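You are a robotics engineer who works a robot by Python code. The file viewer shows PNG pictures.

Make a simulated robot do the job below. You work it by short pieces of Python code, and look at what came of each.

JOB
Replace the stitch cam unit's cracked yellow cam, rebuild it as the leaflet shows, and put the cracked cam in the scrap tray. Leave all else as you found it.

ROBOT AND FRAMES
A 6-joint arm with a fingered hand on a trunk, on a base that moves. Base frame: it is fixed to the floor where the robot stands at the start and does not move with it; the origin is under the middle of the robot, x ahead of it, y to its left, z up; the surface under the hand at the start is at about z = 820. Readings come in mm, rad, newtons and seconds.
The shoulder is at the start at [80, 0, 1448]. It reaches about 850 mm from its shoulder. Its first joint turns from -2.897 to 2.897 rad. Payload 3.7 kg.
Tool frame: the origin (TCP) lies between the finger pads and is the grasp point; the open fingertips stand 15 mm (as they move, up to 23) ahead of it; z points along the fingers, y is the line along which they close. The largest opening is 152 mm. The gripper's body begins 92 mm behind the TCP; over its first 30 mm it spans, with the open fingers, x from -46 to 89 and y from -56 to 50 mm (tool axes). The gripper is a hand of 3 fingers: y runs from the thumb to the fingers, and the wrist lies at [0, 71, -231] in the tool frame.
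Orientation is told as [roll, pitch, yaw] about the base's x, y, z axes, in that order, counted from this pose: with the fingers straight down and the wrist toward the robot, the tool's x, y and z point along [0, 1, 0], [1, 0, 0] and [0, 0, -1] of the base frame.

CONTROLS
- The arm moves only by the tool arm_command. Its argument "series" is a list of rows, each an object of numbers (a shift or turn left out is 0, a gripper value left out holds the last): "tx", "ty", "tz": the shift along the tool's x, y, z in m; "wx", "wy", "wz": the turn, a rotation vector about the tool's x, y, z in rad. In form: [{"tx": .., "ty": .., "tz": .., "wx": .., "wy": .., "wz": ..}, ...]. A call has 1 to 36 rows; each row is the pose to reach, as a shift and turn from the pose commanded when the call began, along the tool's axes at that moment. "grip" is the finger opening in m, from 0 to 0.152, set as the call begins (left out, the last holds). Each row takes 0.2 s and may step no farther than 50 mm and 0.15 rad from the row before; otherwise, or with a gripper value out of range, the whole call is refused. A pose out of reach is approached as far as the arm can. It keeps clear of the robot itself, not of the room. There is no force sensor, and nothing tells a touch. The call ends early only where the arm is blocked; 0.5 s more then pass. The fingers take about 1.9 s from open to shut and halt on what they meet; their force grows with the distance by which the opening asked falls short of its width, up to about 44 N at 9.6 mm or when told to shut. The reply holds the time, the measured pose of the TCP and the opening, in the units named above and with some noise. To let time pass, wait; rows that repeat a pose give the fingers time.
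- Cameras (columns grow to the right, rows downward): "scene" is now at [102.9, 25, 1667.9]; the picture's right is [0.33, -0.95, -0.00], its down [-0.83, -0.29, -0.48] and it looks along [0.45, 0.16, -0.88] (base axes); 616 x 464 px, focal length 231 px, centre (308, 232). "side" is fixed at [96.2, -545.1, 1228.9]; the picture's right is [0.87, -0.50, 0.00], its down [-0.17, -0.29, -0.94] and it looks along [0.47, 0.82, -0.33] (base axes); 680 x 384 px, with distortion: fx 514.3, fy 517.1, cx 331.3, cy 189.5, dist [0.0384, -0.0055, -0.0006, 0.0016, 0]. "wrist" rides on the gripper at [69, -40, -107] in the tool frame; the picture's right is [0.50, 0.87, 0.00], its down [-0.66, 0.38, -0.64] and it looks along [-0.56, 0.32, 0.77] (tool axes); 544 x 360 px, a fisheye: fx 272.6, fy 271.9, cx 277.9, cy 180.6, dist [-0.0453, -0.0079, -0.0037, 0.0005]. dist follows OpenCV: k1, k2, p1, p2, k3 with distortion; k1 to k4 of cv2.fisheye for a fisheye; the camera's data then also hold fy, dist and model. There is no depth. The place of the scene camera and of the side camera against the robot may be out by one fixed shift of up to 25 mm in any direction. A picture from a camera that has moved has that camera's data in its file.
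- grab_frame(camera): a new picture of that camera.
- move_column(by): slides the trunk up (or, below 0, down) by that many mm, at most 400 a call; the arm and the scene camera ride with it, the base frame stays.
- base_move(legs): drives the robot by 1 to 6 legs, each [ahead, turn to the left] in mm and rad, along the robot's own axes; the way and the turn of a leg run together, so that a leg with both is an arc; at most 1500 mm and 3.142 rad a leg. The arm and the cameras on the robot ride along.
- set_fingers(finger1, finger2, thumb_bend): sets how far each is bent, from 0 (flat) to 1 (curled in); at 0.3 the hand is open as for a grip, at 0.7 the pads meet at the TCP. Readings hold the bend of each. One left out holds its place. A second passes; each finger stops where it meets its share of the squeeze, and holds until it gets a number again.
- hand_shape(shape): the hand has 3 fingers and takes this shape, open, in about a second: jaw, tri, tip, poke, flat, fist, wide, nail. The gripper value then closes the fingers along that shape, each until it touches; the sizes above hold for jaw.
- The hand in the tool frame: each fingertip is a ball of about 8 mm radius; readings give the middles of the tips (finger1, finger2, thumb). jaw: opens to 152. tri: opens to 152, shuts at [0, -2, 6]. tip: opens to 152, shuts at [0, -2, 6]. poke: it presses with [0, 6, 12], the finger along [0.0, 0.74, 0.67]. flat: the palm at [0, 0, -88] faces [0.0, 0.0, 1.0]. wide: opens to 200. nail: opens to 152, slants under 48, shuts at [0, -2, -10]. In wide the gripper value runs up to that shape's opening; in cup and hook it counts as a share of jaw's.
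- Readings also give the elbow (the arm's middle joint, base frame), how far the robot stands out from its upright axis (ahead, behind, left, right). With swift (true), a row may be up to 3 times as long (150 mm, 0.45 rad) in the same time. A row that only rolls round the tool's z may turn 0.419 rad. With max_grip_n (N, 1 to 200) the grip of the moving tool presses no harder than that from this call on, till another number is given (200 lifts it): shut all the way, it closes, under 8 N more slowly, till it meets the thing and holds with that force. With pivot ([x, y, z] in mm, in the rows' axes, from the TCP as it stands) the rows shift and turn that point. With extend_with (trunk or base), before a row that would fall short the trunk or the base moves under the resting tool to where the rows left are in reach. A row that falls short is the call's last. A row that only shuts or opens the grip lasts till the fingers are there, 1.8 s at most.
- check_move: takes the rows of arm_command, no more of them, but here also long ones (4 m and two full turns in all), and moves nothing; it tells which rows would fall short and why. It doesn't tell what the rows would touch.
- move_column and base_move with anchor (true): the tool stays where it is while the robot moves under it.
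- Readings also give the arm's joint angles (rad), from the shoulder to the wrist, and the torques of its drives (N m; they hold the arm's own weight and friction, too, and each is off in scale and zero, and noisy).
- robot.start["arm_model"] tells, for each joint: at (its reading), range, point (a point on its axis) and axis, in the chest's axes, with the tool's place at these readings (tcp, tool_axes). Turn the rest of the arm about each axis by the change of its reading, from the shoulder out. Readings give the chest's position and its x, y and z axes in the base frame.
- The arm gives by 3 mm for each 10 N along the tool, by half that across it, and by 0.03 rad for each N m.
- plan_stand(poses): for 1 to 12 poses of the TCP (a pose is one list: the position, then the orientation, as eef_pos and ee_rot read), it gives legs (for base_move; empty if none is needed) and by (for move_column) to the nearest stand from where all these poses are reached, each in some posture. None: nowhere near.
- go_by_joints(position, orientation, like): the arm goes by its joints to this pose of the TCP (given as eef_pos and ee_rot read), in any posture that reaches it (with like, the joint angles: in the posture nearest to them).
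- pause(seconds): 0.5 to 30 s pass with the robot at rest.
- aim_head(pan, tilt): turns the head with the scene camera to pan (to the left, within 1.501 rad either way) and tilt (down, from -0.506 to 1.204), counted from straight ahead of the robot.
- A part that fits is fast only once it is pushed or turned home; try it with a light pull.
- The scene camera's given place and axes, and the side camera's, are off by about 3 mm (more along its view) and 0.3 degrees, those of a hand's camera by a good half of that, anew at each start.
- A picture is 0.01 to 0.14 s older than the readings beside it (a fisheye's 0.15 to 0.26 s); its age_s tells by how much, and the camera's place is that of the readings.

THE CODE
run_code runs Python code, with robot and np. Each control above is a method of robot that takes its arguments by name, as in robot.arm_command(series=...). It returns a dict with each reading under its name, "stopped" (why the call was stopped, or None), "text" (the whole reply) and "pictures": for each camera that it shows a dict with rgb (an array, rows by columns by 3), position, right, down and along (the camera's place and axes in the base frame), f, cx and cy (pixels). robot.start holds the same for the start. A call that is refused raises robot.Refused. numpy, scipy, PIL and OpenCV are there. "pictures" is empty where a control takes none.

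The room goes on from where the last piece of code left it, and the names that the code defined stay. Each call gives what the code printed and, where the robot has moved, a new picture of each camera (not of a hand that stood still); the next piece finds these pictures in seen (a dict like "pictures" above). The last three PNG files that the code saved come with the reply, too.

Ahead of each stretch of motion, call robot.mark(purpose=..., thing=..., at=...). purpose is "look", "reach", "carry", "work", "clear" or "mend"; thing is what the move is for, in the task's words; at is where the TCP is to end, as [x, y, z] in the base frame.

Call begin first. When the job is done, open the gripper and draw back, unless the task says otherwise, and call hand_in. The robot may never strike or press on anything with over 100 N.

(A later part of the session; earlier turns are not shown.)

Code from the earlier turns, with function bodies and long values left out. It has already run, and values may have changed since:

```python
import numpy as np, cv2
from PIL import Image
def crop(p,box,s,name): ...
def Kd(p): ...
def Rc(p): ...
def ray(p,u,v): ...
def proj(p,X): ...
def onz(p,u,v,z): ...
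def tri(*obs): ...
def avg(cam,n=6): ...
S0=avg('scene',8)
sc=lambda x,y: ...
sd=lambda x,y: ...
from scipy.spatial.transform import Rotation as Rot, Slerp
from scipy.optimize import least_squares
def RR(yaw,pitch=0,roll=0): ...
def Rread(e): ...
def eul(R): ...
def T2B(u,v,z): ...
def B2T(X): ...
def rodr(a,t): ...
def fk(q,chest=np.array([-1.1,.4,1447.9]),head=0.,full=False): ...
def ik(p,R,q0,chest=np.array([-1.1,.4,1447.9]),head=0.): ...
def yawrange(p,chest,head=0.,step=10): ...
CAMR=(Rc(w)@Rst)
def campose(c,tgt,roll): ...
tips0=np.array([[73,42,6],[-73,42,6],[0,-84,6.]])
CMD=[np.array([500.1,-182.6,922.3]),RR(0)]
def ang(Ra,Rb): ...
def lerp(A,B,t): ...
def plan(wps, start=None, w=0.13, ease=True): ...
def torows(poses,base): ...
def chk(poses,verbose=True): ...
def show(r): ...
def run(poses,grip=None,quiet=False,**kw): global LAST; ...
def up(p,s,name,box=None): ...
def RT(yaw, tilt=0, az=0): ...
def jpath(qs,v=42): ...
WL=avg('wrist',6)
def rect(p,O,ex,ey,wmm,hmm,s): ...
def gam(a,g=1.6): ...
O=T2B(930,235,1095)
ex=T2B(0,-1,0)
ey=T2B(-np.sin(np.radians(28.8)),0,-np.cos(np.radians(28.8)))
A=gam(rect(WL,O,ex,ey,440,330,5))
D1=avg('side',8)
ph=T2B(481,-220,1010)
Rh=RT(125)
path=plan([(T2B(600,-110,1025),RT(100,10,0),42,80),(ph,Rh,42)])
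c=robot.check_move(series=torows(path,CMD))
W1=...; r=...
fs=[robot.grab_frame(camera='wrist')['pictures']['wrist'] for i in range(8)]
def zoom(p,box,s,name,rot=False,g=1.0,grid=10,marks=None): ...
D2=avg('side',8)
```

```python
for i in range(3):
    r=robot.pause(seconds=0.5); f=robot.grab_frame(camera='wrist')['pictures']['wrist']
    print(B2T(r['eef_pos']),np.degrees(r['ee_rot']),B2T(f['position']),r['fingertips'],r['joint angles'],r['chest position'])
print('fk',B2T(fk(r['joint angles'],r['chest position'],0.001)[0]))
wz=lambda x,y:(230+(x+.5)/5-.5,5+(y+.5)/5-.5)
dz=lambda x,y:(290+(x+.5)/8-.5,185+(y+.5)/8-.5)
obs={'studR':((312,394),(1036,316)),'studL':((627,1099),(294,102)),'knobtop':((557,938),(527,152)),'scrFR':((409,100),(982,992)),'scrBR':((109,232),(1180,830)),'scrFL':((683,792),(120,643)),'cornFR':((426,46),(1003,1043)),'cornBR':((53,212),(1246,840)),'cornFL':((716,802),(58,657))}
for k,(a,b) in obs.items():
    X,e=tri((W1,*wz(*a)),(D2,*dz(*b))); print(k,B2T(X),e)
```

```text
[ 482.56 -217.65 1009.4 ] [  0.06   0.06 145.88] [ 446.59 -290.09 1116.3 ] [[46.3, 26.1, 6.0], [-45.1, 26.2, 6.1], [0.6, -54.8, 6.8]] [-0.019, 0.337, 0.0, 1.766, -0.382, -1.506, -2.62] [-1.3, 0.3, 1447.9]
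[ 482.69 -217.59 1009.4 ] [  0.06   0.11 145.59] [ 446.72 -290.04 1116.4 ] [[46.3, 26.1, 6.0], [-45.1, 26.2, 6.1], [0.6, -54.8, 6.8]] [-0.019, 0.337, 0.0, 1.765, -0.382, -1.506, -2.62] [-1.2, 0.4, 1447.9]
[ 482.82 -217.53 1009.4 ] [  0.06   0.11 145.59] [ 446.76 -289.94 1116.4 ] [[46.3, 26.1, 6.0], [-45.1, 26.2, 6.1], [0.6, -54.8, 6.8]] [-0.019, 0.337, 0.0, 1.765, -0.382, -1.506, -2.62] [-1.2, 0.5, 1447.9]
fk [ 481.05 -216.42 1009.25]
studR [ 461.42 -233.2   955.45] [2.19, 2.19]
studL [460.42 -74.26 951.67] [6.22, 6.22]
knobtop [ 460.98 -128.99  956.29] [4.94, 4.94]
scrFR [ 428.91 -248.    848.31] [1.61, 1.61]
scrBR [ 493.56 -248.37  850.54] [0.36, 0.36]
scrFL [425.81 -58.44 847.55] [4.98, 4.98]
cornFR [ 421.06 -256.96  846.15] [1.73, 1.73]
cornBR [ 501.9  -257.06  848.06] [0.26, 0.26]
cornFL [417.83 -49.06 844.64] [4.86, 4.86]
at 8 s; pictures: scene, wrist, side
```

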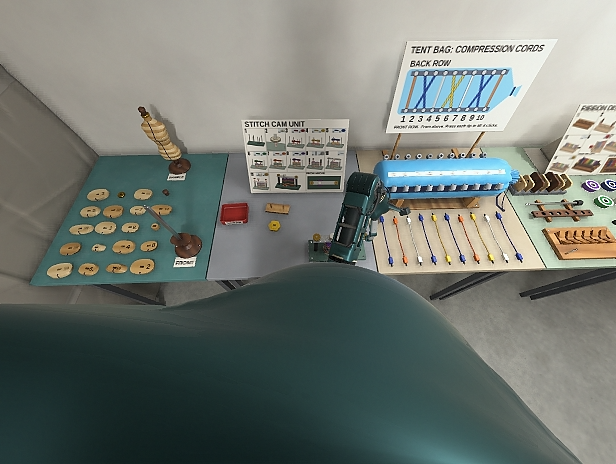

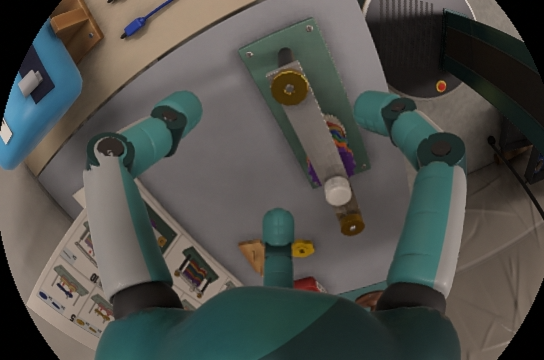

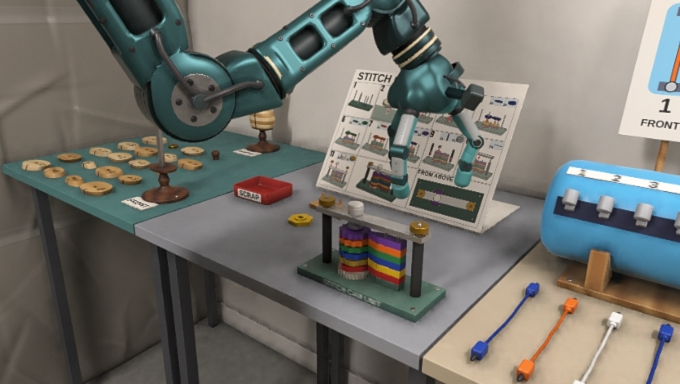

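```python
LAST=r
CMD[0]=np.array(r['eef_pos'],float)
W1=avg('wrist',8); D2=avg('side',8)
print((W1['position']-np.array(r['eef_pos']))@Rread(r['ee_rot']))
zoom(W1,(230,5,390,245),5,'a.png',g=1.3)
tp=np.array([CMD[0]+CMD[1]@t for t in np.array(r['fingertips'])])
zoom(D2,(370,40,500,210),6,'c.png',g=1.2,marks=[proj(D2,tp)])
zoom(W1,(0,0,544,360),2.5,'b.png',g=1.3,grid=0,marks=[proj(W1,tp)])
```

```text
[  71.04  -39.11 -106.85]
at 8 s; pictures: a.png, c.png, b.png
```

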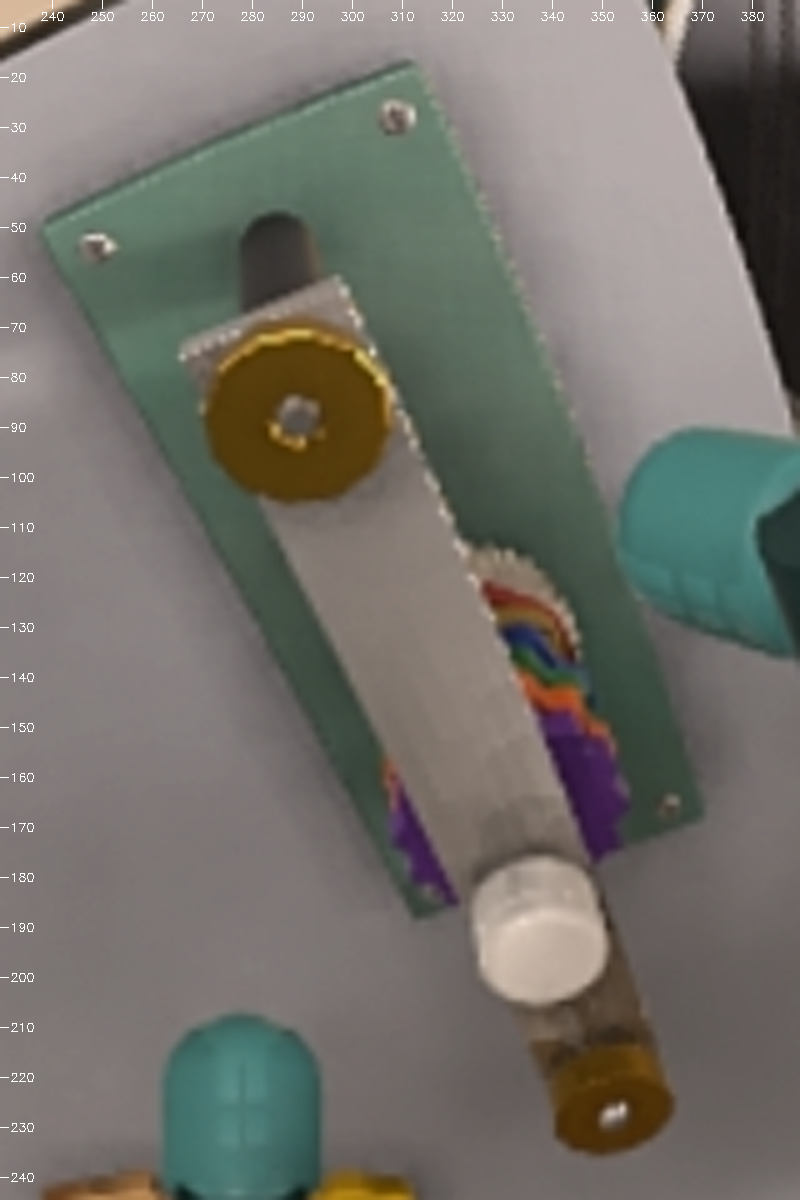

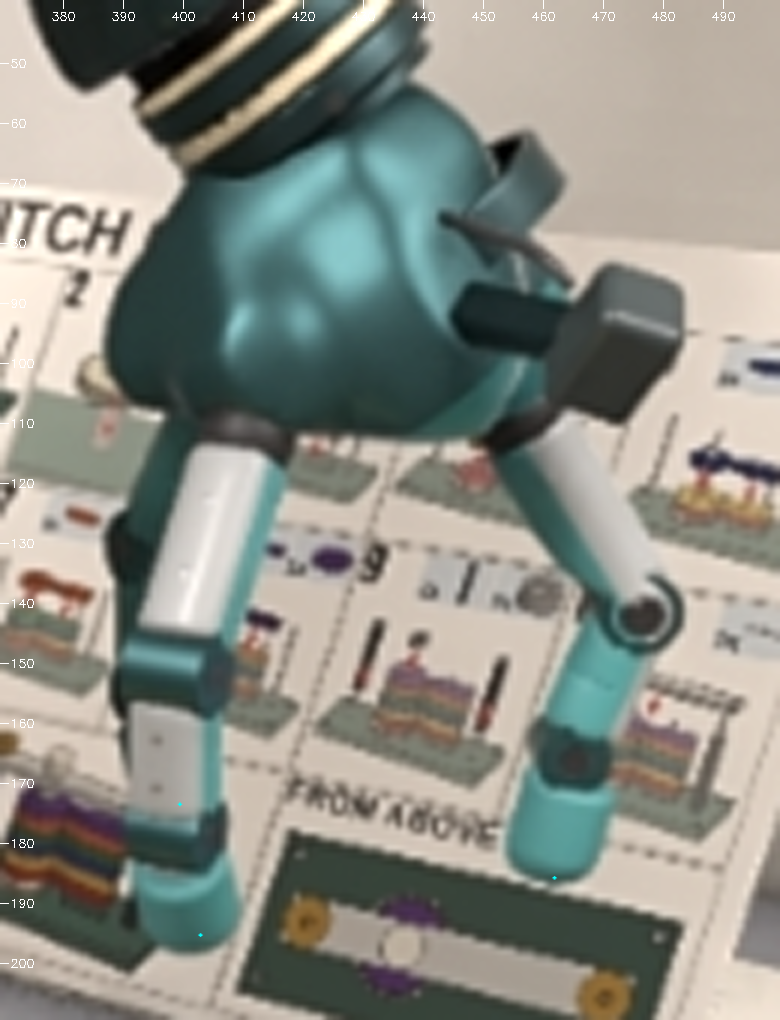

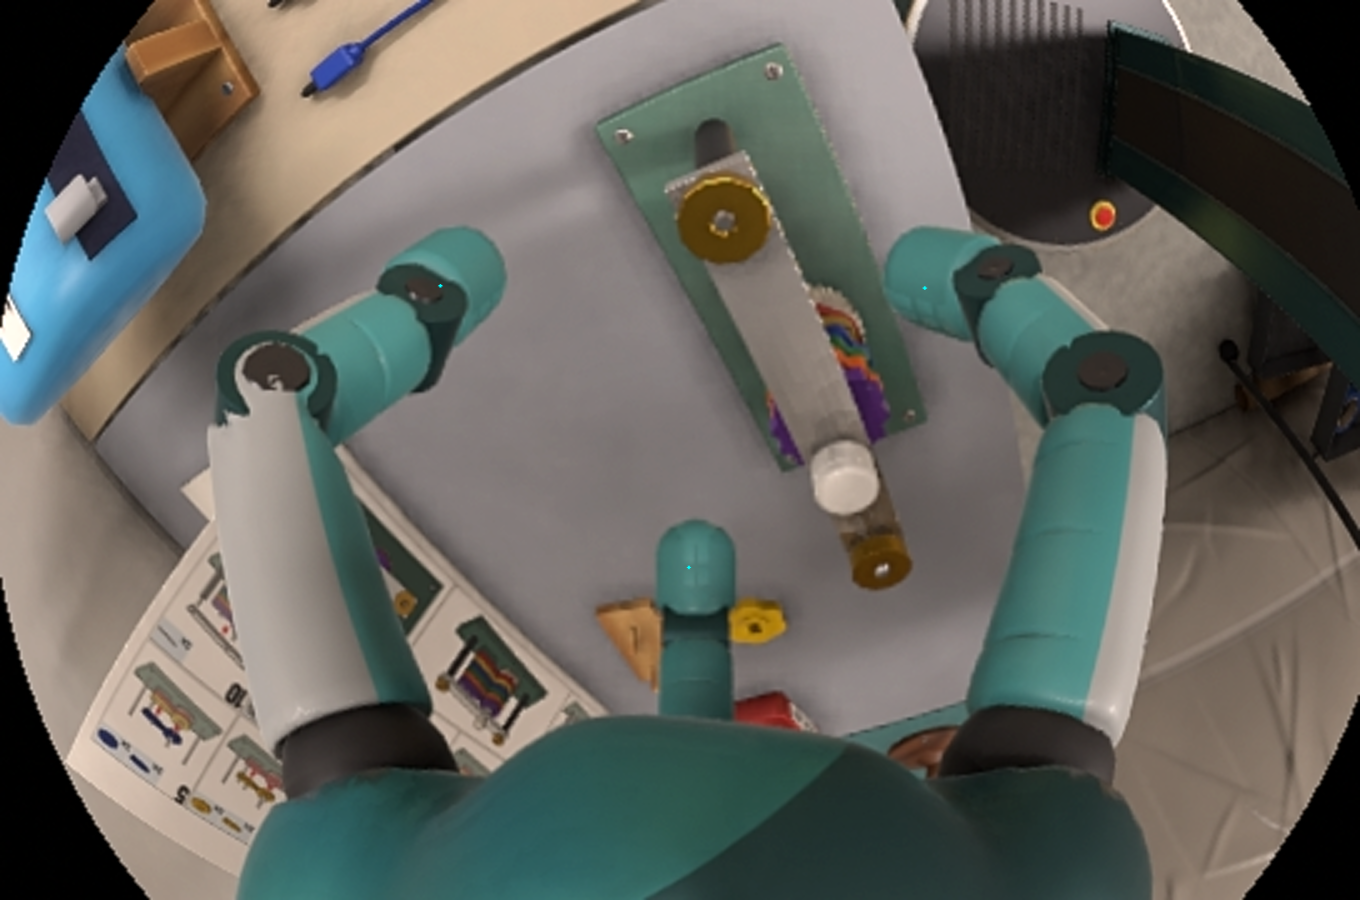

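```python
obs={'studR':((298,413),(1036,316),sc(922,750)),'studL':((614,1113),(294,102),sc(640,760)),'knobtop':((542,957),(527,152),sc(738,755)),'scrFR':((396,117),(982,992),sc(921,880)),'scrBR':((97,246),(1180,830),None),'scrFL':((670,806),(120,643),sc(612,889)),'cornFR':((413,61),(1003,1043),None),'cornBR':((42,226),(1246,840),None),'cornFL':((705,817),(58,657),None),'scrBL':((428,892),(345,517),sc(607,792)),'cornBL':((417,918),None,None)}
obs.pop('cornBL')
def shifted(p,s,w=(0,0,0)):
    q=dict(p); q['position']=np.array(p['position'])+s; M=Rc(p)@Rot.from_rotvec(w).as_matrix().T
    q['right'],q['down'],q['along']=M; return q
names=list(obs)
tipobs=[(0,(370+189/6,40+905/6)),(2,(370+556/6,40+835/6))]
def res(x):
    s=x[:3]; D=shifted(D2,s+x[3:6],x[6:9]); S=shifted(S0,s+x[9:12],x[12:15]); out=[x[3:6]/2,x[6:9]/.004,x[9:12]/2,x[12:15]/.004]
    for i,k in enumerate(names):
        X=x[15+3*i:18+3*i]; a,b,c=obs[k]
        out.append((proj(W1,X)[0]-wz(*a))/.5); out.append((proj(D,X)[0]-dz(*b))/.3)
        if c is not None: out.append((proj(S,X)[0]-c)/.5)
    for i,uv in tipobs: out.append((proj(D,tp[i])[0]-uv)/1.5)
    return np.concatenate(out)
x0=np.r_[np.zeros(15),np.concatenate([tri((W1,*wz(*obs[k][0])),(D2,*dz(*obs[k][1])))[0] for k in names])]
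s=least_squares(res,x0); print(s.cost,s.x[:15])
for i,k in enumerate(names): print(k,B2T(s.x[15+3*i:18+3*i]))
print(s.fun)
SH_D=(s.x[:3]+s.x[3:6],s.x[6:9]); SH_S=(s.x[:3]+s.x[9:12],s.x[12:15])
```

```text
16.52832499168533 [ -4.65  -6.92 -10.4    0.76   1.46   0.85  -0.    -0.     0.    -0.76  -1.46  -0.85  -0.     0.    -0.  ]
studR [ 467.13 -227.66  939.26]
studL [466.59 -62.79 938.45]
knobtop [ 467.51 -118.54  942.13]
scrFR [ 432.82 -244.12  830.22]
scrBR [ 501.54 -244.19  830.72]
scrFL [431.37 -46.33 830.14]
cornFR [ 424.32 -253.7   828.41]
cornBR [ 510.26 -253.24  828.12]
cornFL [422.71 -37.1  827.7 ]
scrBL [502.84 -46.06 830.56]
[ 0.38  0.73  0.42 -0.56 -0.02  0.37 -0.38 -0.73 -0.42 -0.94  0.59 -0.63 -0.12  0.11  0.02 -0.06  0.22  0.96  0.39  1.46  0.61  1.01  0.47  0.78 -0.06 -0.19
 -0.04 -0.17 -0.28  0.11 -0.13 -0.39 -0.25 -0.03 -0.39 -0.6  -0.72 -0.62 -0.73 -0.11  0.13  0.41  0.16  0.19  0.21  0.2   0.36  0.38  0.38  0.09 -0.49 -0.41
 -0.49 -0.05 -0.34 -0.54 -0.3  -0.31  0.66  0.77  0.39  0.58  0.29 -0.97  1.43 -3.47 -0.16 -1.66]
at 8 s; pictures: none, as the robot has not moved
```

```python
def side(n=6): return shifted(avg('side',n),*SH_D)
def look(n=6):
    global LAST
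    r=robot.pause(seconds=0.5); LAST=r
    w=avg('wrist',n); w['eef']=np.array(r['eef_pos']); w['R']=Rread(r['ee_rot']); w['tips']=np.array(r['fingertips']); w['cmd']=(CMD[0].copy(),CMD[1].copy()); w['width']=r['gripper_width']
    print('  look: eef',B2T(w['eef']),'eef-cmd',B2T(w['eef']-CMD[0]),'rot err',np.degrees(Rot.from_matrix(w['R']@CMD[1].T).as_rotvec()),'cam',(w['position']-w['eef'])@w['R'])
    return w,side(n)
def go(wps,purpose,thing,grip=None,w=0.13,force=False,**kw):
    path=plan(wps,w=w); bad=chk(path,False)
    if bad:
        c=robot.check_move(series=torows(path[:36],CMD)); print('model bad',bad,c['text'])
        if 'would fall short' in c['text'] and not force: raise RuntimeError('out of reach')
    robot.mark(purpose=purpose,thing=thing,at=[float(x) for x in path[-1][0]])
    return run(path,grip=grip,**kw)
r=go([(T2B(467,-227.5,966),RT(95),15)],'reach','right brass nut',grip=52)
W2,D3=look()
zoom(W2,(170,60,390,260),5,'a.png',g=1.3)
zoom(D3,(370,150,470,260),9,'b.png',g=1.2,marks=[proj(D3,W2['eef']+W2['tips']@W2['R'].T)])
```

```text
t 10.1 T [ 465.08 -230.15  967.6 ] cmdT [ 467.  -227.5  966. ] rpy [  0.23  -0.17 115.91] yaw_t 95.1 w 52.1 stop None chest z 1447.9
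   q [-0.04  0.35  1.58 -0.63 -1.6  -2.12] tau [-0.26 10.27  6.12 -0.48  0.31 -0.1 ] tips [[29.0, 17.0, 6.4], [-29.5, 17.0, 6.3], [-0.3, -33.5, 6.4]]
  look: eef [ 465.14 -230.28  967.4 ] eef-cmd [-1.86 -2.78  1.4 ] rot err [0.05 0.28 0.17] cam [  70.31  -39.06 -104.74]
at 11 s; pictures: scene, wrist, side, a.png, b.png
```

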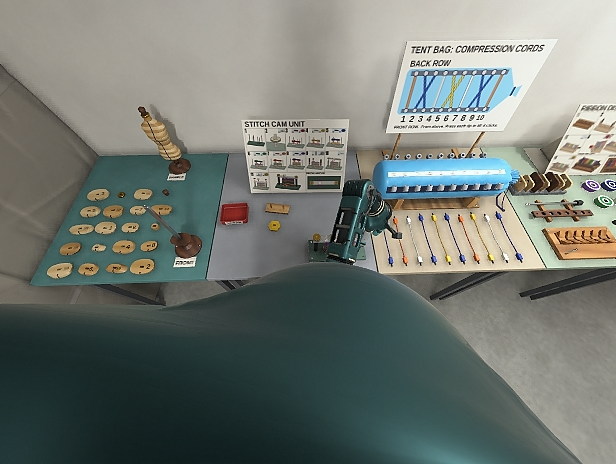

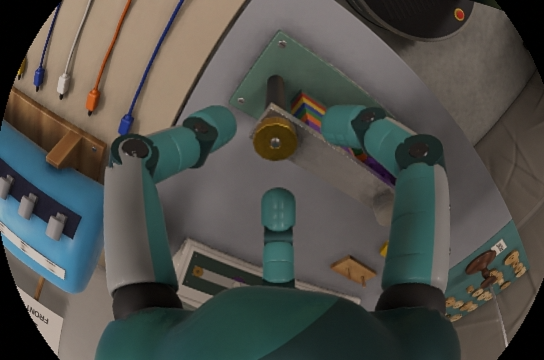

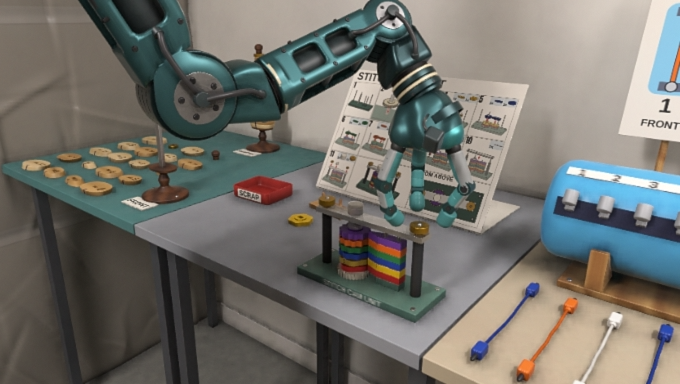

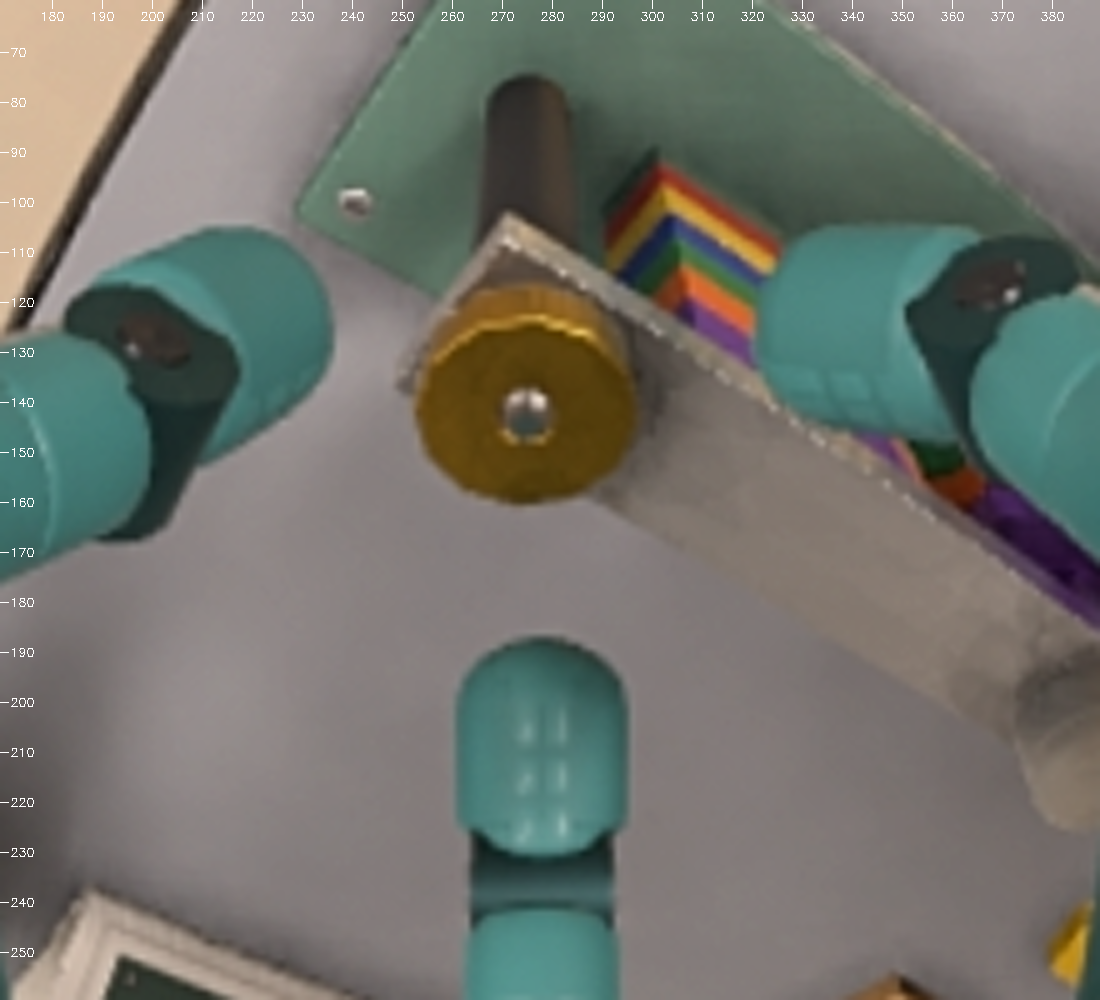

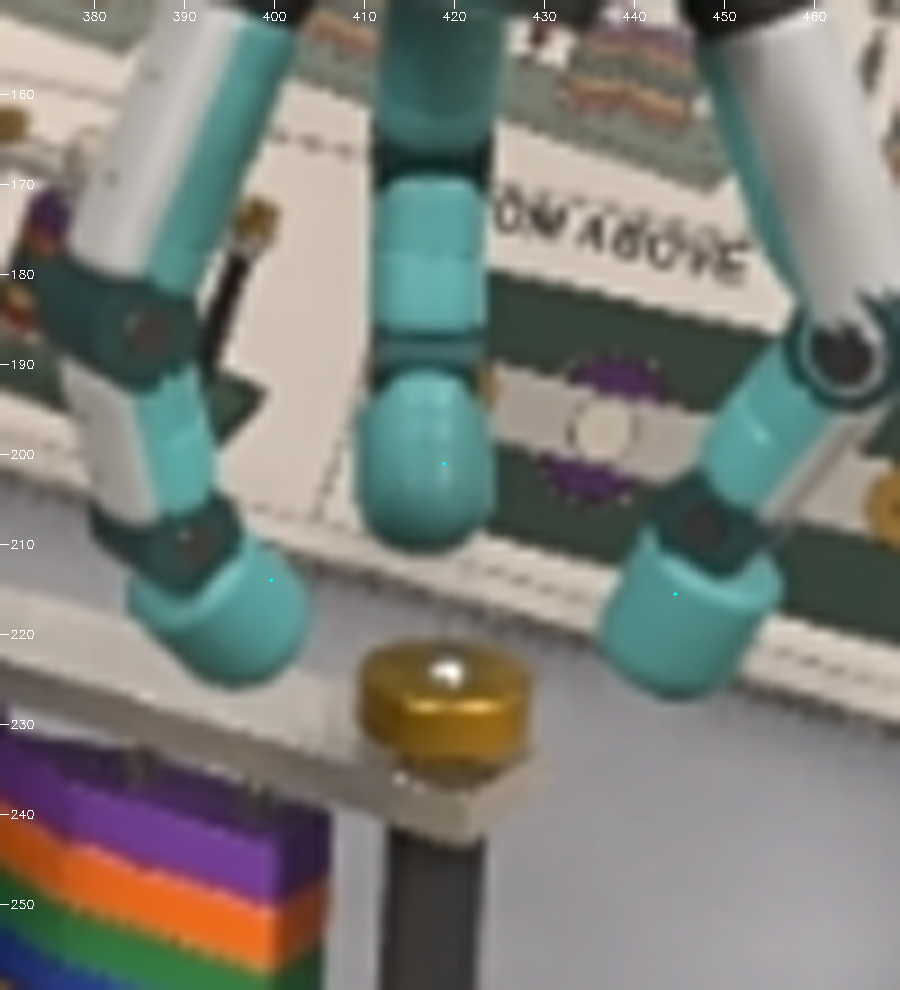

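```python
zoom(W2,(220,20,320,120),9,'a.png',g=1.3)
zoom(W1,(230,10,330,110),9,'b.png',g=1.3)
zoom(D2,(395,210,455,325),9,'c.png',g=1.2)
```

```text
at 11 s; pictures: a.png, b.png, c.png
```

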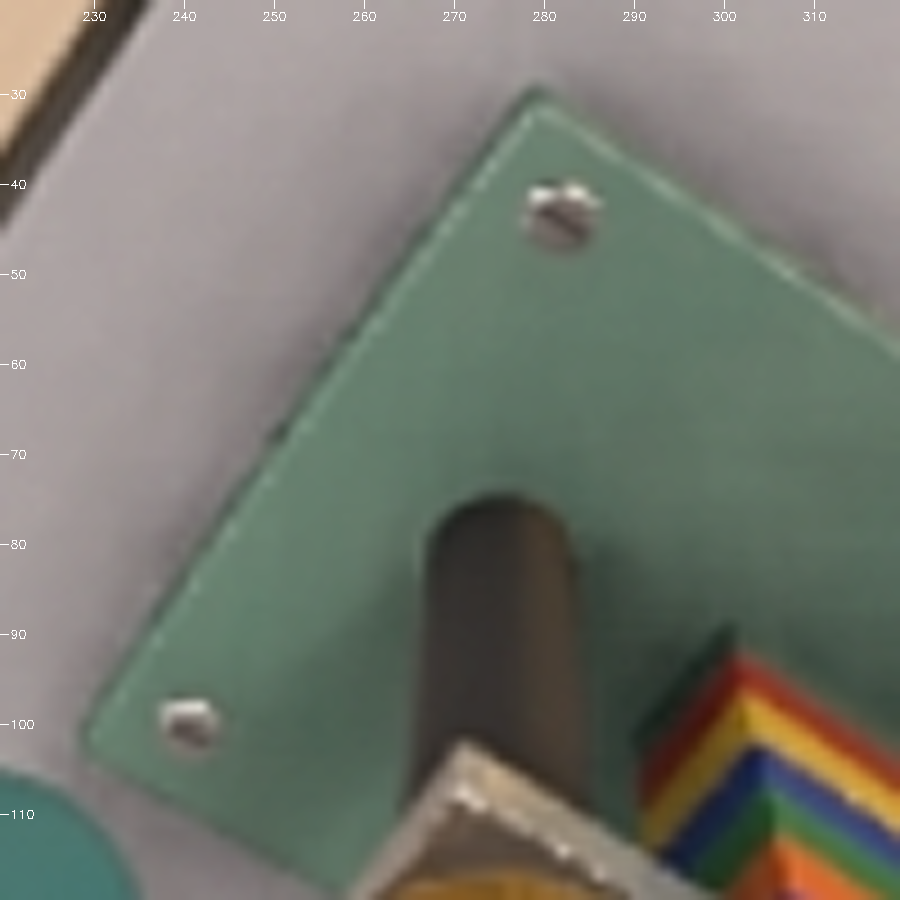

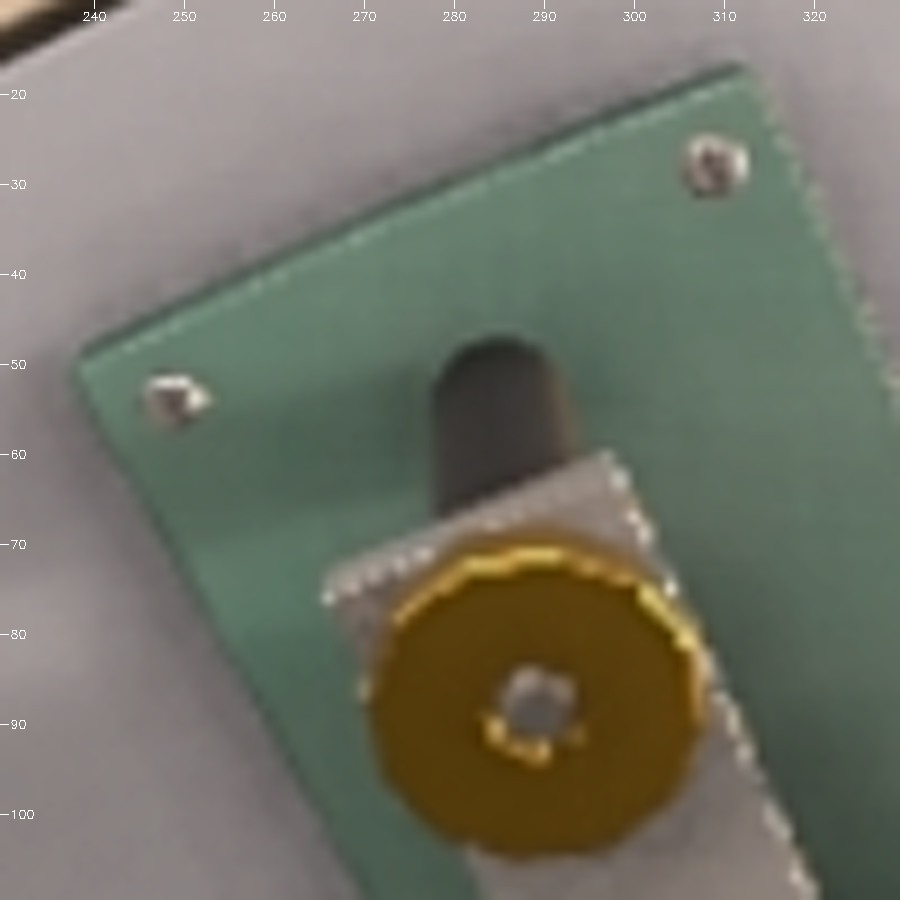

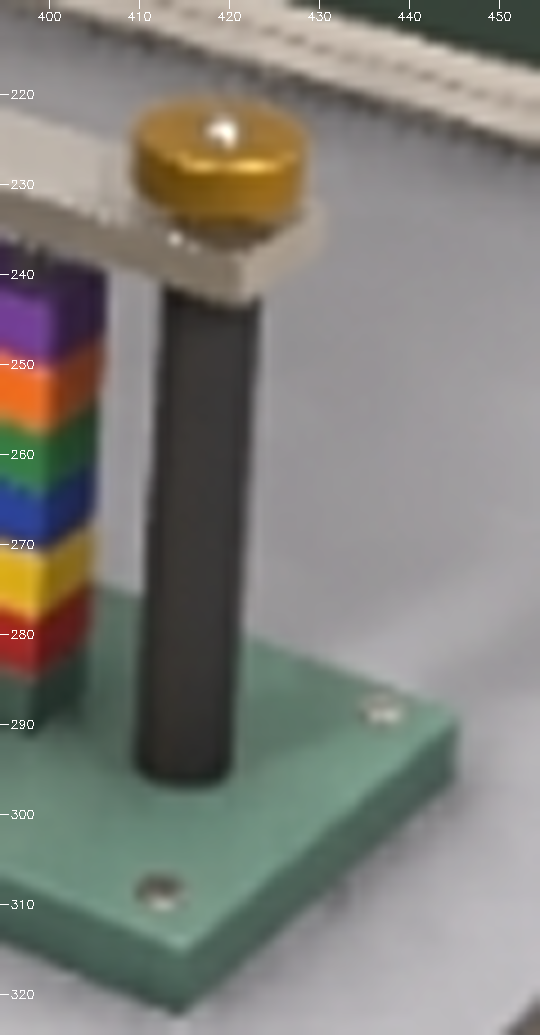

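```python
s40,c40=np.sin(np.radians(40)),np.cos(np.radians(40))
MP=np.array([69.3,-40,-107.]); MR=np.array([[.5,.8660254,0],[-.8660254*c40,.5*c40,-s40],[-.8660254*s40,.5*s40,c40]])
print(np.degrees(Rot.from_matrix((Rc(W2)@W2['R']).T@MR).as_rotvec()))
W1['eef']=T2B(482.82,-217.53,1009.4); W1['R']=Rread(np.radians([0.06,0.11,145.59])); W1['cmd']=(T2B(481,-220,1010),RT(125))
def Z(box,s): return lambda x,y:(box[0]+(x+.5)/s-.5,box[1]+(y+.5)/s-.5)
def wcam(p,R,mount,base=None):
    q=dict(base or W1); q['position']=p+R@(MP+mount[:3]); M=(MR@Rot.from_rotvec(mount[3:]).as_matrix().T)@R.T
    q['right'],q['down'],q['along']=M; return q
VIEWS={}; OBS=[]   # (view,name,u,v,sigma)
def addview(n,W): 
    # prior of hand pose: mean of reading and of the pose implied by the camera data
    pc=W['position']-W['R']@MP
    VIEWS[n]=((W['eef']+pc)/2,W['R'])
addview('W1',W1); addview('W2',W2)
a=Z((220,20),9); b=Z((230,10),9); c=Z((395,210),9); d=Z((170,60),5)
for v,n,uv in [('W2','scrFR',a(562,217)),('W2','scrBR',a(189,723)),('W2','cornFR',a(540,103)),('W2','cornBR',a(83,750)),('W2','studR',d(526,413)),('W2','brFR',a(466,795)),('W2','folFR',a(738,652)),
 ('W1','scrFR',b(714,166)),('W1','scrBR',b(177,400)),('W1','cornFR',b(745,74)),('W1','cornBR',b(77,372)),('W1','studR',b(536,703)),('W1','brFR',b(621,484)),
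 ('D','scrFR',c(160,892)),('D','scrBR',c(382,711)),('D','cornFR',c(183,948)),('D','cornBR',c(458,722)),('D','studR',c(222,130)),('D','brFR',c(238,258))]:
    OBS.append((v,n,*uv,.35))
OBS=[o for o in OBS if o[1]!='folFR']
for k in ['studL','knobtop','scrFL','cornFL','scrBL']:
    OBS.append(('W1',k,*wz(*obs[k][0]),.6)); OBS.append(('D',k,*dz(*obs[k][1]),.5))
Draw=dict(avg('side',1))
PTS={k:s.x[15+3*i:18+3*i] for i,k in enumerate(names)}; PTS['brFR']=T2B(455,-239,928)
EXTRA=[]  # callables(P,hands,D)->residuals
def hx(P,H,D):
    # plate is level, screws at one height
    zs=[P[k][2] for k in ['scrFR','scrBR','scrFL','scrBL']]; zc=[P[k][2] for k in ['cornFR','cornBR','cornFL']]
    return np.r_[(zs-np.mean(zs))/.15,(zc-np.mean(zc))/.2,(P['studL'][2]-P['studR'][2])/.2]
EXTRA.append(hx)
MOUNT=np.zeros(6); HAND={}
def BA(verbose=True):
    global MOUNT,SH_D
    vn=list(VIEWS); pn=sorted({o[1] for o in OBS})
    def unpack(x):
        H={n:(VIEWS[n][0]+x[12+6*i:15+6*i],Rot.from_rotvec(x[15+6*i:18+6*i]).as_matrix()@VIEWS[n][1]) for i,n in enumerate(vn)}
        o=12+6*len(vn); P={n:x[o+3*i:o+3*i+3] for i,n in enumerate(pn)}; return H,P,shifted(Draw,x[6:9],x[9:12])
    def f(x):
        H,P,D=unpack(x); out=[x[:3]/1.3,x[3:6]/.003,x[6:9]/12,x[9:12]/.005]
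        for i in range(len(vn)): out+=[x[12+6*i:15+6*i]/.8,x[15+6*i:18+6*i]/.003]
        C={n:wcam(*H[n],x[:6]) for n in vn}; C['D']=D
        for v in C:
            oo=[o for o in OBS if o[0]==v]
            if oo: out.append(((proj(C[v],[P[o[1]] for o in oo])-[o[2:4] for o in oo])/np.array([[o[4]] for o in oo])).ravel())
        for e in EXTRA: out.append(e(P,H,D))
        return np.concatenate(out)
    x0=np.r_[MOUNT,SH_D[0],SH_D[1],np.zeros(6*len(vn)),np.concatenate([PTS[n] for n in pn])]
    s=least_squares(f,x0,x_scale='jac'); H,P,D=unpack(s.x); PTS.update(P); HAND.update(H); MOUNT=s.x[:6].copy(); SH_D=(s.x[6:9].copy(),s.x[9:12].copy())
    sd=np.sqrt(np.diag(np.linalg.inv(s.jac.T@s.jac)))
    if verbose:
        print('cost',s.cost,'n',len(s.fun),'max',np.abs(s.fun).max(),'mount',MOUNT[:3],np.degrees(MOUNT[3:]),'sd',sd[:3],'side',SH_D[0],np.degrees(SH_D[1]))
        for n in vn: print(' ',n,B2T(H[n][0]),'d',B2T(H[n][0]-VIEWS[n][0]))
        o=12+6*len(vn)
        for i,n in enumerate(pn): print(' ',n,B2T(P[n]),sd[o+3*i:o+3*i+3])
BA()
```

```text
[-0.09 -0.12 -0.03]
cost 9.026096720702757 n 88 max 1.1365136779368312 mount [ 0.88  0.39 -0.15] [-0.06  0.   -0.01] sd [1.14 1.19 1.29] side [  0.89   0.5  -13.64] [-0.08 -0.09  0.04]
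  W1 [ 481.79 -218.36 1009.38] d [-0.05 -0.71  0.06]
  W2 [ 464.64 -229.15  966.27] d [0.05 0.7  0.  ]
  brFR [ 455.23 -238.9   926.68] [1.37 1.38 2.97]
  cornBR [ 510.97 -253.06  829.75] [1.9  1.55 4.19]
  cornFL [423.55 -39.86 829.79] [1.95 3.47 4.19]
  cornFR [ 425.09 -253.64  829.83] [1.41 1.42 4.18]
  knobtop [ 467.93 -119.95  942.63] [1.44 2.67 2.89]
  scrBL [503.33 -48.63 832.22] [1.67 3.74 4.16]
  scrBR [ 501.3  -244.89  832.23] [1.78 1.57 4.16]
  scrFL [432.06 -49.24 832.22] [1.85 3.39 4.16]
  scrFR [ 433.23 -244.97  832.22] [1.41 1.44 4.15]
  studL [466.78 -65.51 939.39] [1.56 3.24 2.8 ]
  studR [ 467.51 -228.18  939.41] [1.4  1.46 2.8 ]
at 11 s; pictures: none, as the robot has not moved
```

```python
zoom(W2,(100,95,240,185),8,'a.png',g=1.5)
zoom(W2,(315,95,455,185),8,'b.png',g=1.5)
zoom(D3,(372,170,477,235),12,'c.png',g=1.4)
```

```text
at 11 s; pictures: a.png, b.png, c.png
```

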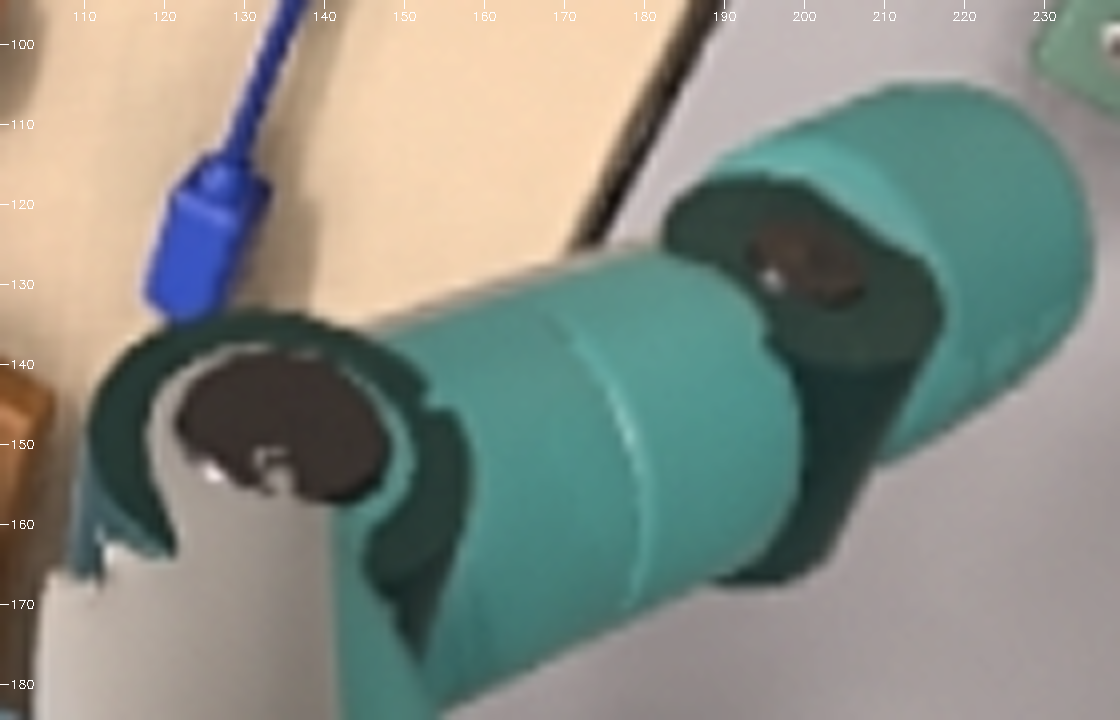

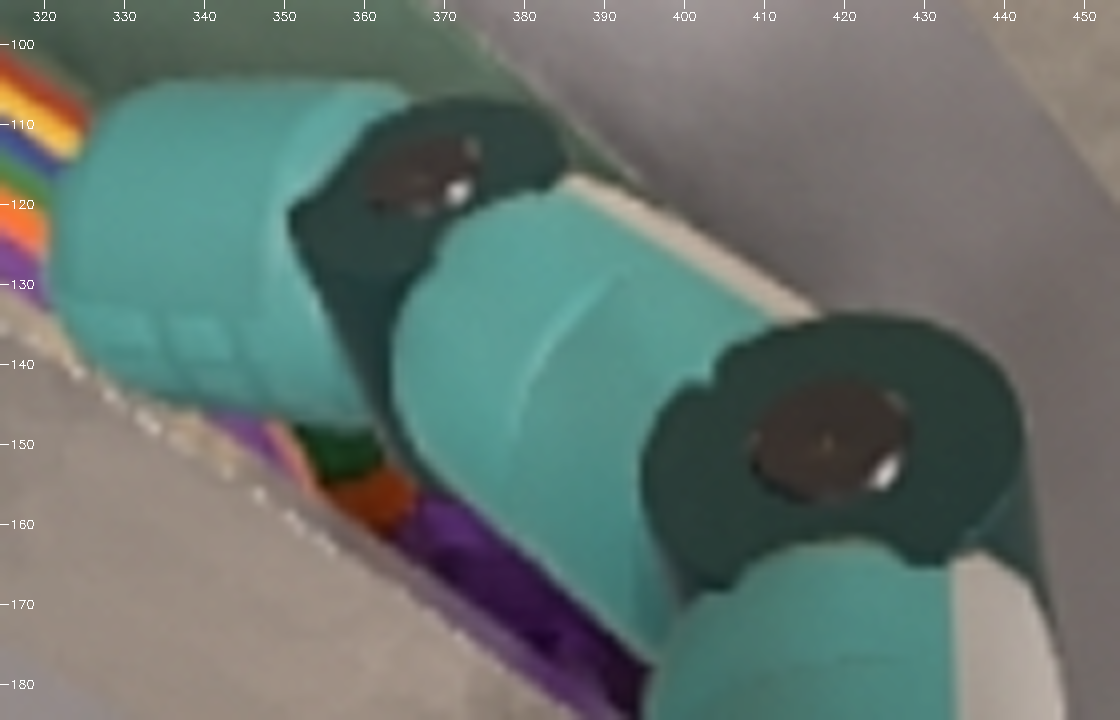

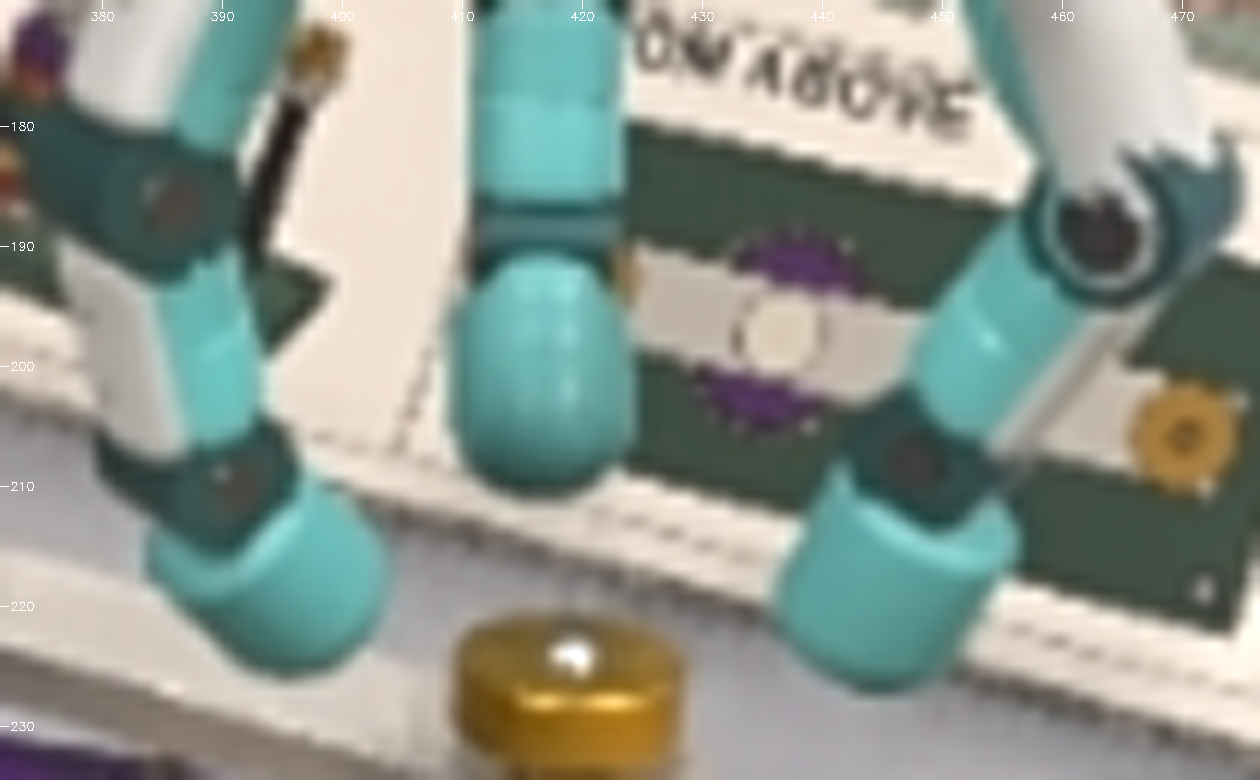

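```python
a=Z((100,95),8); b=Z((315,95),8); c=Z((372,170),12)
for n,w_,d_ in [('capT1',a(282,427),c(1100,232)),('capT2',a(805,266),c(912,462)),('capF1',b(829,442),c(174,202)),('capF2',b(424,177),c(233,488))]:
    OBS.append(('W2',n,*w_,.5)); OBS.append(('D',n,*d_,.35))
    PTS[n]=tri((W2,*w_),(D3,*d_))[0]
def fx(P,H,D):
    p,R=H['W2']; L={k:R.T@(P[k]-p) for k in ['capT1','capT2','capF1','capF2']}
    def pol(X,e,t): return np.array([X[:2]@e,X[:2]@t,X[2]])
    eT,tT=np.array([0,-1.]),np.array([1.,0]); eF,tF=np.array([.866,.5]),np.array([.5,-.866])
    t1,t2=pol(L['capT1'],eT,tT),pol(L['capT2'],eT,tT); f1,f2=pol(L['capF1'],eF,tF),pol(L['capF2'],eF,tF)
    fx.last=(t1,t2,f1,f2)
    return np.r_[(t2-f2)/.5,(t1-f1)/[.6,1.,.6],(t2[1]-9.5)/1.2,(f1[1]-10.5)/1.2]
EXTRA.append(fx); BA(); print(fx.last)
```

```text
cost 80.47597490970952 n 112 max 6.845148378088595 mount [ 0.21 -1.48 -0.19] [-0.07  0.01  0.26] sd [0.86 0.58 1.29] side [ 10.13  10.58 -16.25] [-0.07 -0.06 -0.17]
  W1 [ 480.92 -218.64 1009.  ] d [-0.93 -0.98 -0.32]
  W2 [ 465.46 -228.9   966.67] d [0.87 0.96 0.39]
  brFR [ 455.9  -241.44  930.22] [0.71 0.98 2.59]
  capF1 [ 409.05 -214.6  1007.42] [0.95 0.99 1.84]
  capF2 [ 418.42 -218.35  975.64] [0.86 0.99 2.12]
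  capT1 [ 460.95 -290.15 1007.27] [0.88 1.05 1.85]
  capT2 [ 460.97 -273.27  977.38] [0.77 0.97 2.11]
  cornBR [ 510.32 -255.54  835.53] [1.19 1.14 3.66]
  cornFL [425.74 -46.56 835.58] [1.64 2.8  3.66]
  cornFR [ 426.31 -255.77  835.63] [0.88 1.1  3.65]
  knobtop [ 468.93 -125.03  945.87] [0.94 2.07 2.55]
  scrBL [503.73 -55.48 837.94] [1.2  3.02 3.63]
  scrBR [ 500.89 -247.51  837.94] [1.09 1.15 3.63]
  scrFL [434.03 -55.76 837.93] [1.53 2.72 3.63]
  scrFR [ 434.31 -247.32  837.94] [0.86 1.09 3.63]
  studL [468.08 -71.68 942.63] [1.14 2.58 2.46]
  studR [ 467.98 -230.99  942.64] [0.72 1.01 2.45]
(array([ 60.48,  10.22, -40.73]), array([ 43.74,   8.56, -10.8 ]), array([ 57.37,  10.6 , -40.54]), array([47.17, 10.11, -8.8 ]))
at 11 s; pictures: none, as the robot has not moved
```

```python
def fx2(P,H,D):
    fx(P,H,D); t1,t2,f1,f2=fx.last
    return np.r_[(t2[1]-f2[1])/.6,(t1[1]-f1[1])/1.,(t2[1]-9.5)/1.2,(f1[1]-10.5)/1.2,(np.linalg.norm(P['studL']-P['studR'])-166)/1.5]
EXTRA[-1]=fx2; BA(); print(fx.last)
```

```text
cost 11.679405137703345 n 109 max 1.4629179163302564 mount [ 1.9  -1.05 -0.14] [-0.07  0.01 -0.02] sd [0.83 0.73 1.29] side [ -2.13  -4.74 -12.58] [-0.08 -0.07  0.05]
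  W1 [ 481.64 -218.3  1009.54] d [-0.2  -0.64  0.21]
  W2 [ 464.81 -229.2   966.12] d [ 0.22  0.66 -0.16]
  brFR [ 455.04 -240.09  925.14] [0.91 1.   2.1 ]
  capF1 [ 406.82 -212.95 1005.  ] [1.   0.99 1.7 ]
  capF2 [ 415.92 -215.92  970.89] [0.99 1.   1.87]
  capT1 [ 460.84 -290.57 1004.27] [0.98 1.05 1.71]
  capT2 [ 460.14 -272.41  974.76] [0.86 1.01 1.85]
  cornBR [ 511.23 -254.35  827.44] [1.23 1.16 2.75]
  cornFL [423.11 -39.26 827.48] [1.53 2.16 2.76]
  cornFR [ 424.61 -254.94  827.53] [1.02 1.13 2.75]
  knobtop [ 467.92 -120.05  941.23] [1.11 1.71 2.15]
  scrBL [503.57 -48.12 829.92] [1.38 2.3  2.74]
  scrBR [ 501.47 -246.11  829.93] [1.17 1.15 2.73]
  scrFL [431.69 -48.72 829.92] [1.48 2.11 2.74]
  scrFR [ 432.82 -246.19  829.92] [1.02 1.12 2.73]
  studL [466.91 -64.67 937.87] [1.25 1.7  1.98]
  studR [ 467.47 -229.27  937.9 ] [0.92 1.   1.99]
(array([ 60.65,   9.64, -38.3 ]), array([42.59,  8.59, -8.74]), array([ 59.63,   9.55, -38.63]), array([49.96,  8.46, -4.56]))
at 11 s; pictures: none, as the robot has not moved
```

```python
CMD[0]=T2B(465.1,-229.2,966.2)
r=go([(T2B(467.4,-229.3,944),RT(95),10)],'reach','right brass nut',grip=44)
def grip(wd,n=None,rows=1):
    kw={} if n is None else dict(max_grip_n=n)
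    return run([(CMD[0].copy(),CMD[1].copy())]*rows,grip=wd,**kw)
r=grip(0,20)
W3,D4=look(); print(W3['tips'],W3['width'])
zoom(W3,(190,90,370,250),6,'a.png',g=1.3)
zoom(D4,(370,180,470,260),10,'b.png',g=1.2)
```

```text
t 11.8 T [ 466.94 -230.33  945.1 ] cmdT [ 467.4 -229.3  944. ] rpy [  0.23  -0.17 115.97] yaw_t 95.2 w 43.7 stop None chest z 1447.9
   q [-0.03  0.34  1.5  -0.63 -1.53 -2.07] tau [-0.25 10.62  6.13 -0.6   0.16 -0.02] tips [[26.7, 14.5, 5.7], [-26.7, 15.5, 6.5], [0.5, -30.0, 5.2]]
t 13.3 T [ 468.03 -230.85  943.8 ] cmdT [ 467.4 -229.3  944. ] rpy [  0.11  -0.17 115.91] yaw_t 95.1 w 21.1 stop None chest z 1448.5
   q [-0.03  0.34  1.5  -0.63 -1.53 -2.07] tau [-1.14  9.7   5.87 -0.21 -0.25 -0.3 ] tips [[16.4, 9.5, 6.0], [-16.6, 10.5, 5.9], [0.1, -17.1, 5.7]]
  look: eef [ 467.99 -230.94  943.8 ] eef-cmd [ 0.59 -1.64 -0.2 ] rot err [0.21 0.23 0.11] cam [  69.34  -39.92 -107.66]
[[ 16.4   9.5   6. ]
 [-16.6  10.5   5.9]
 [  0.3 -16.1   5.6]] 21.0
at 14 s; pictures: scene, wrist, side, a.png, b.png
```

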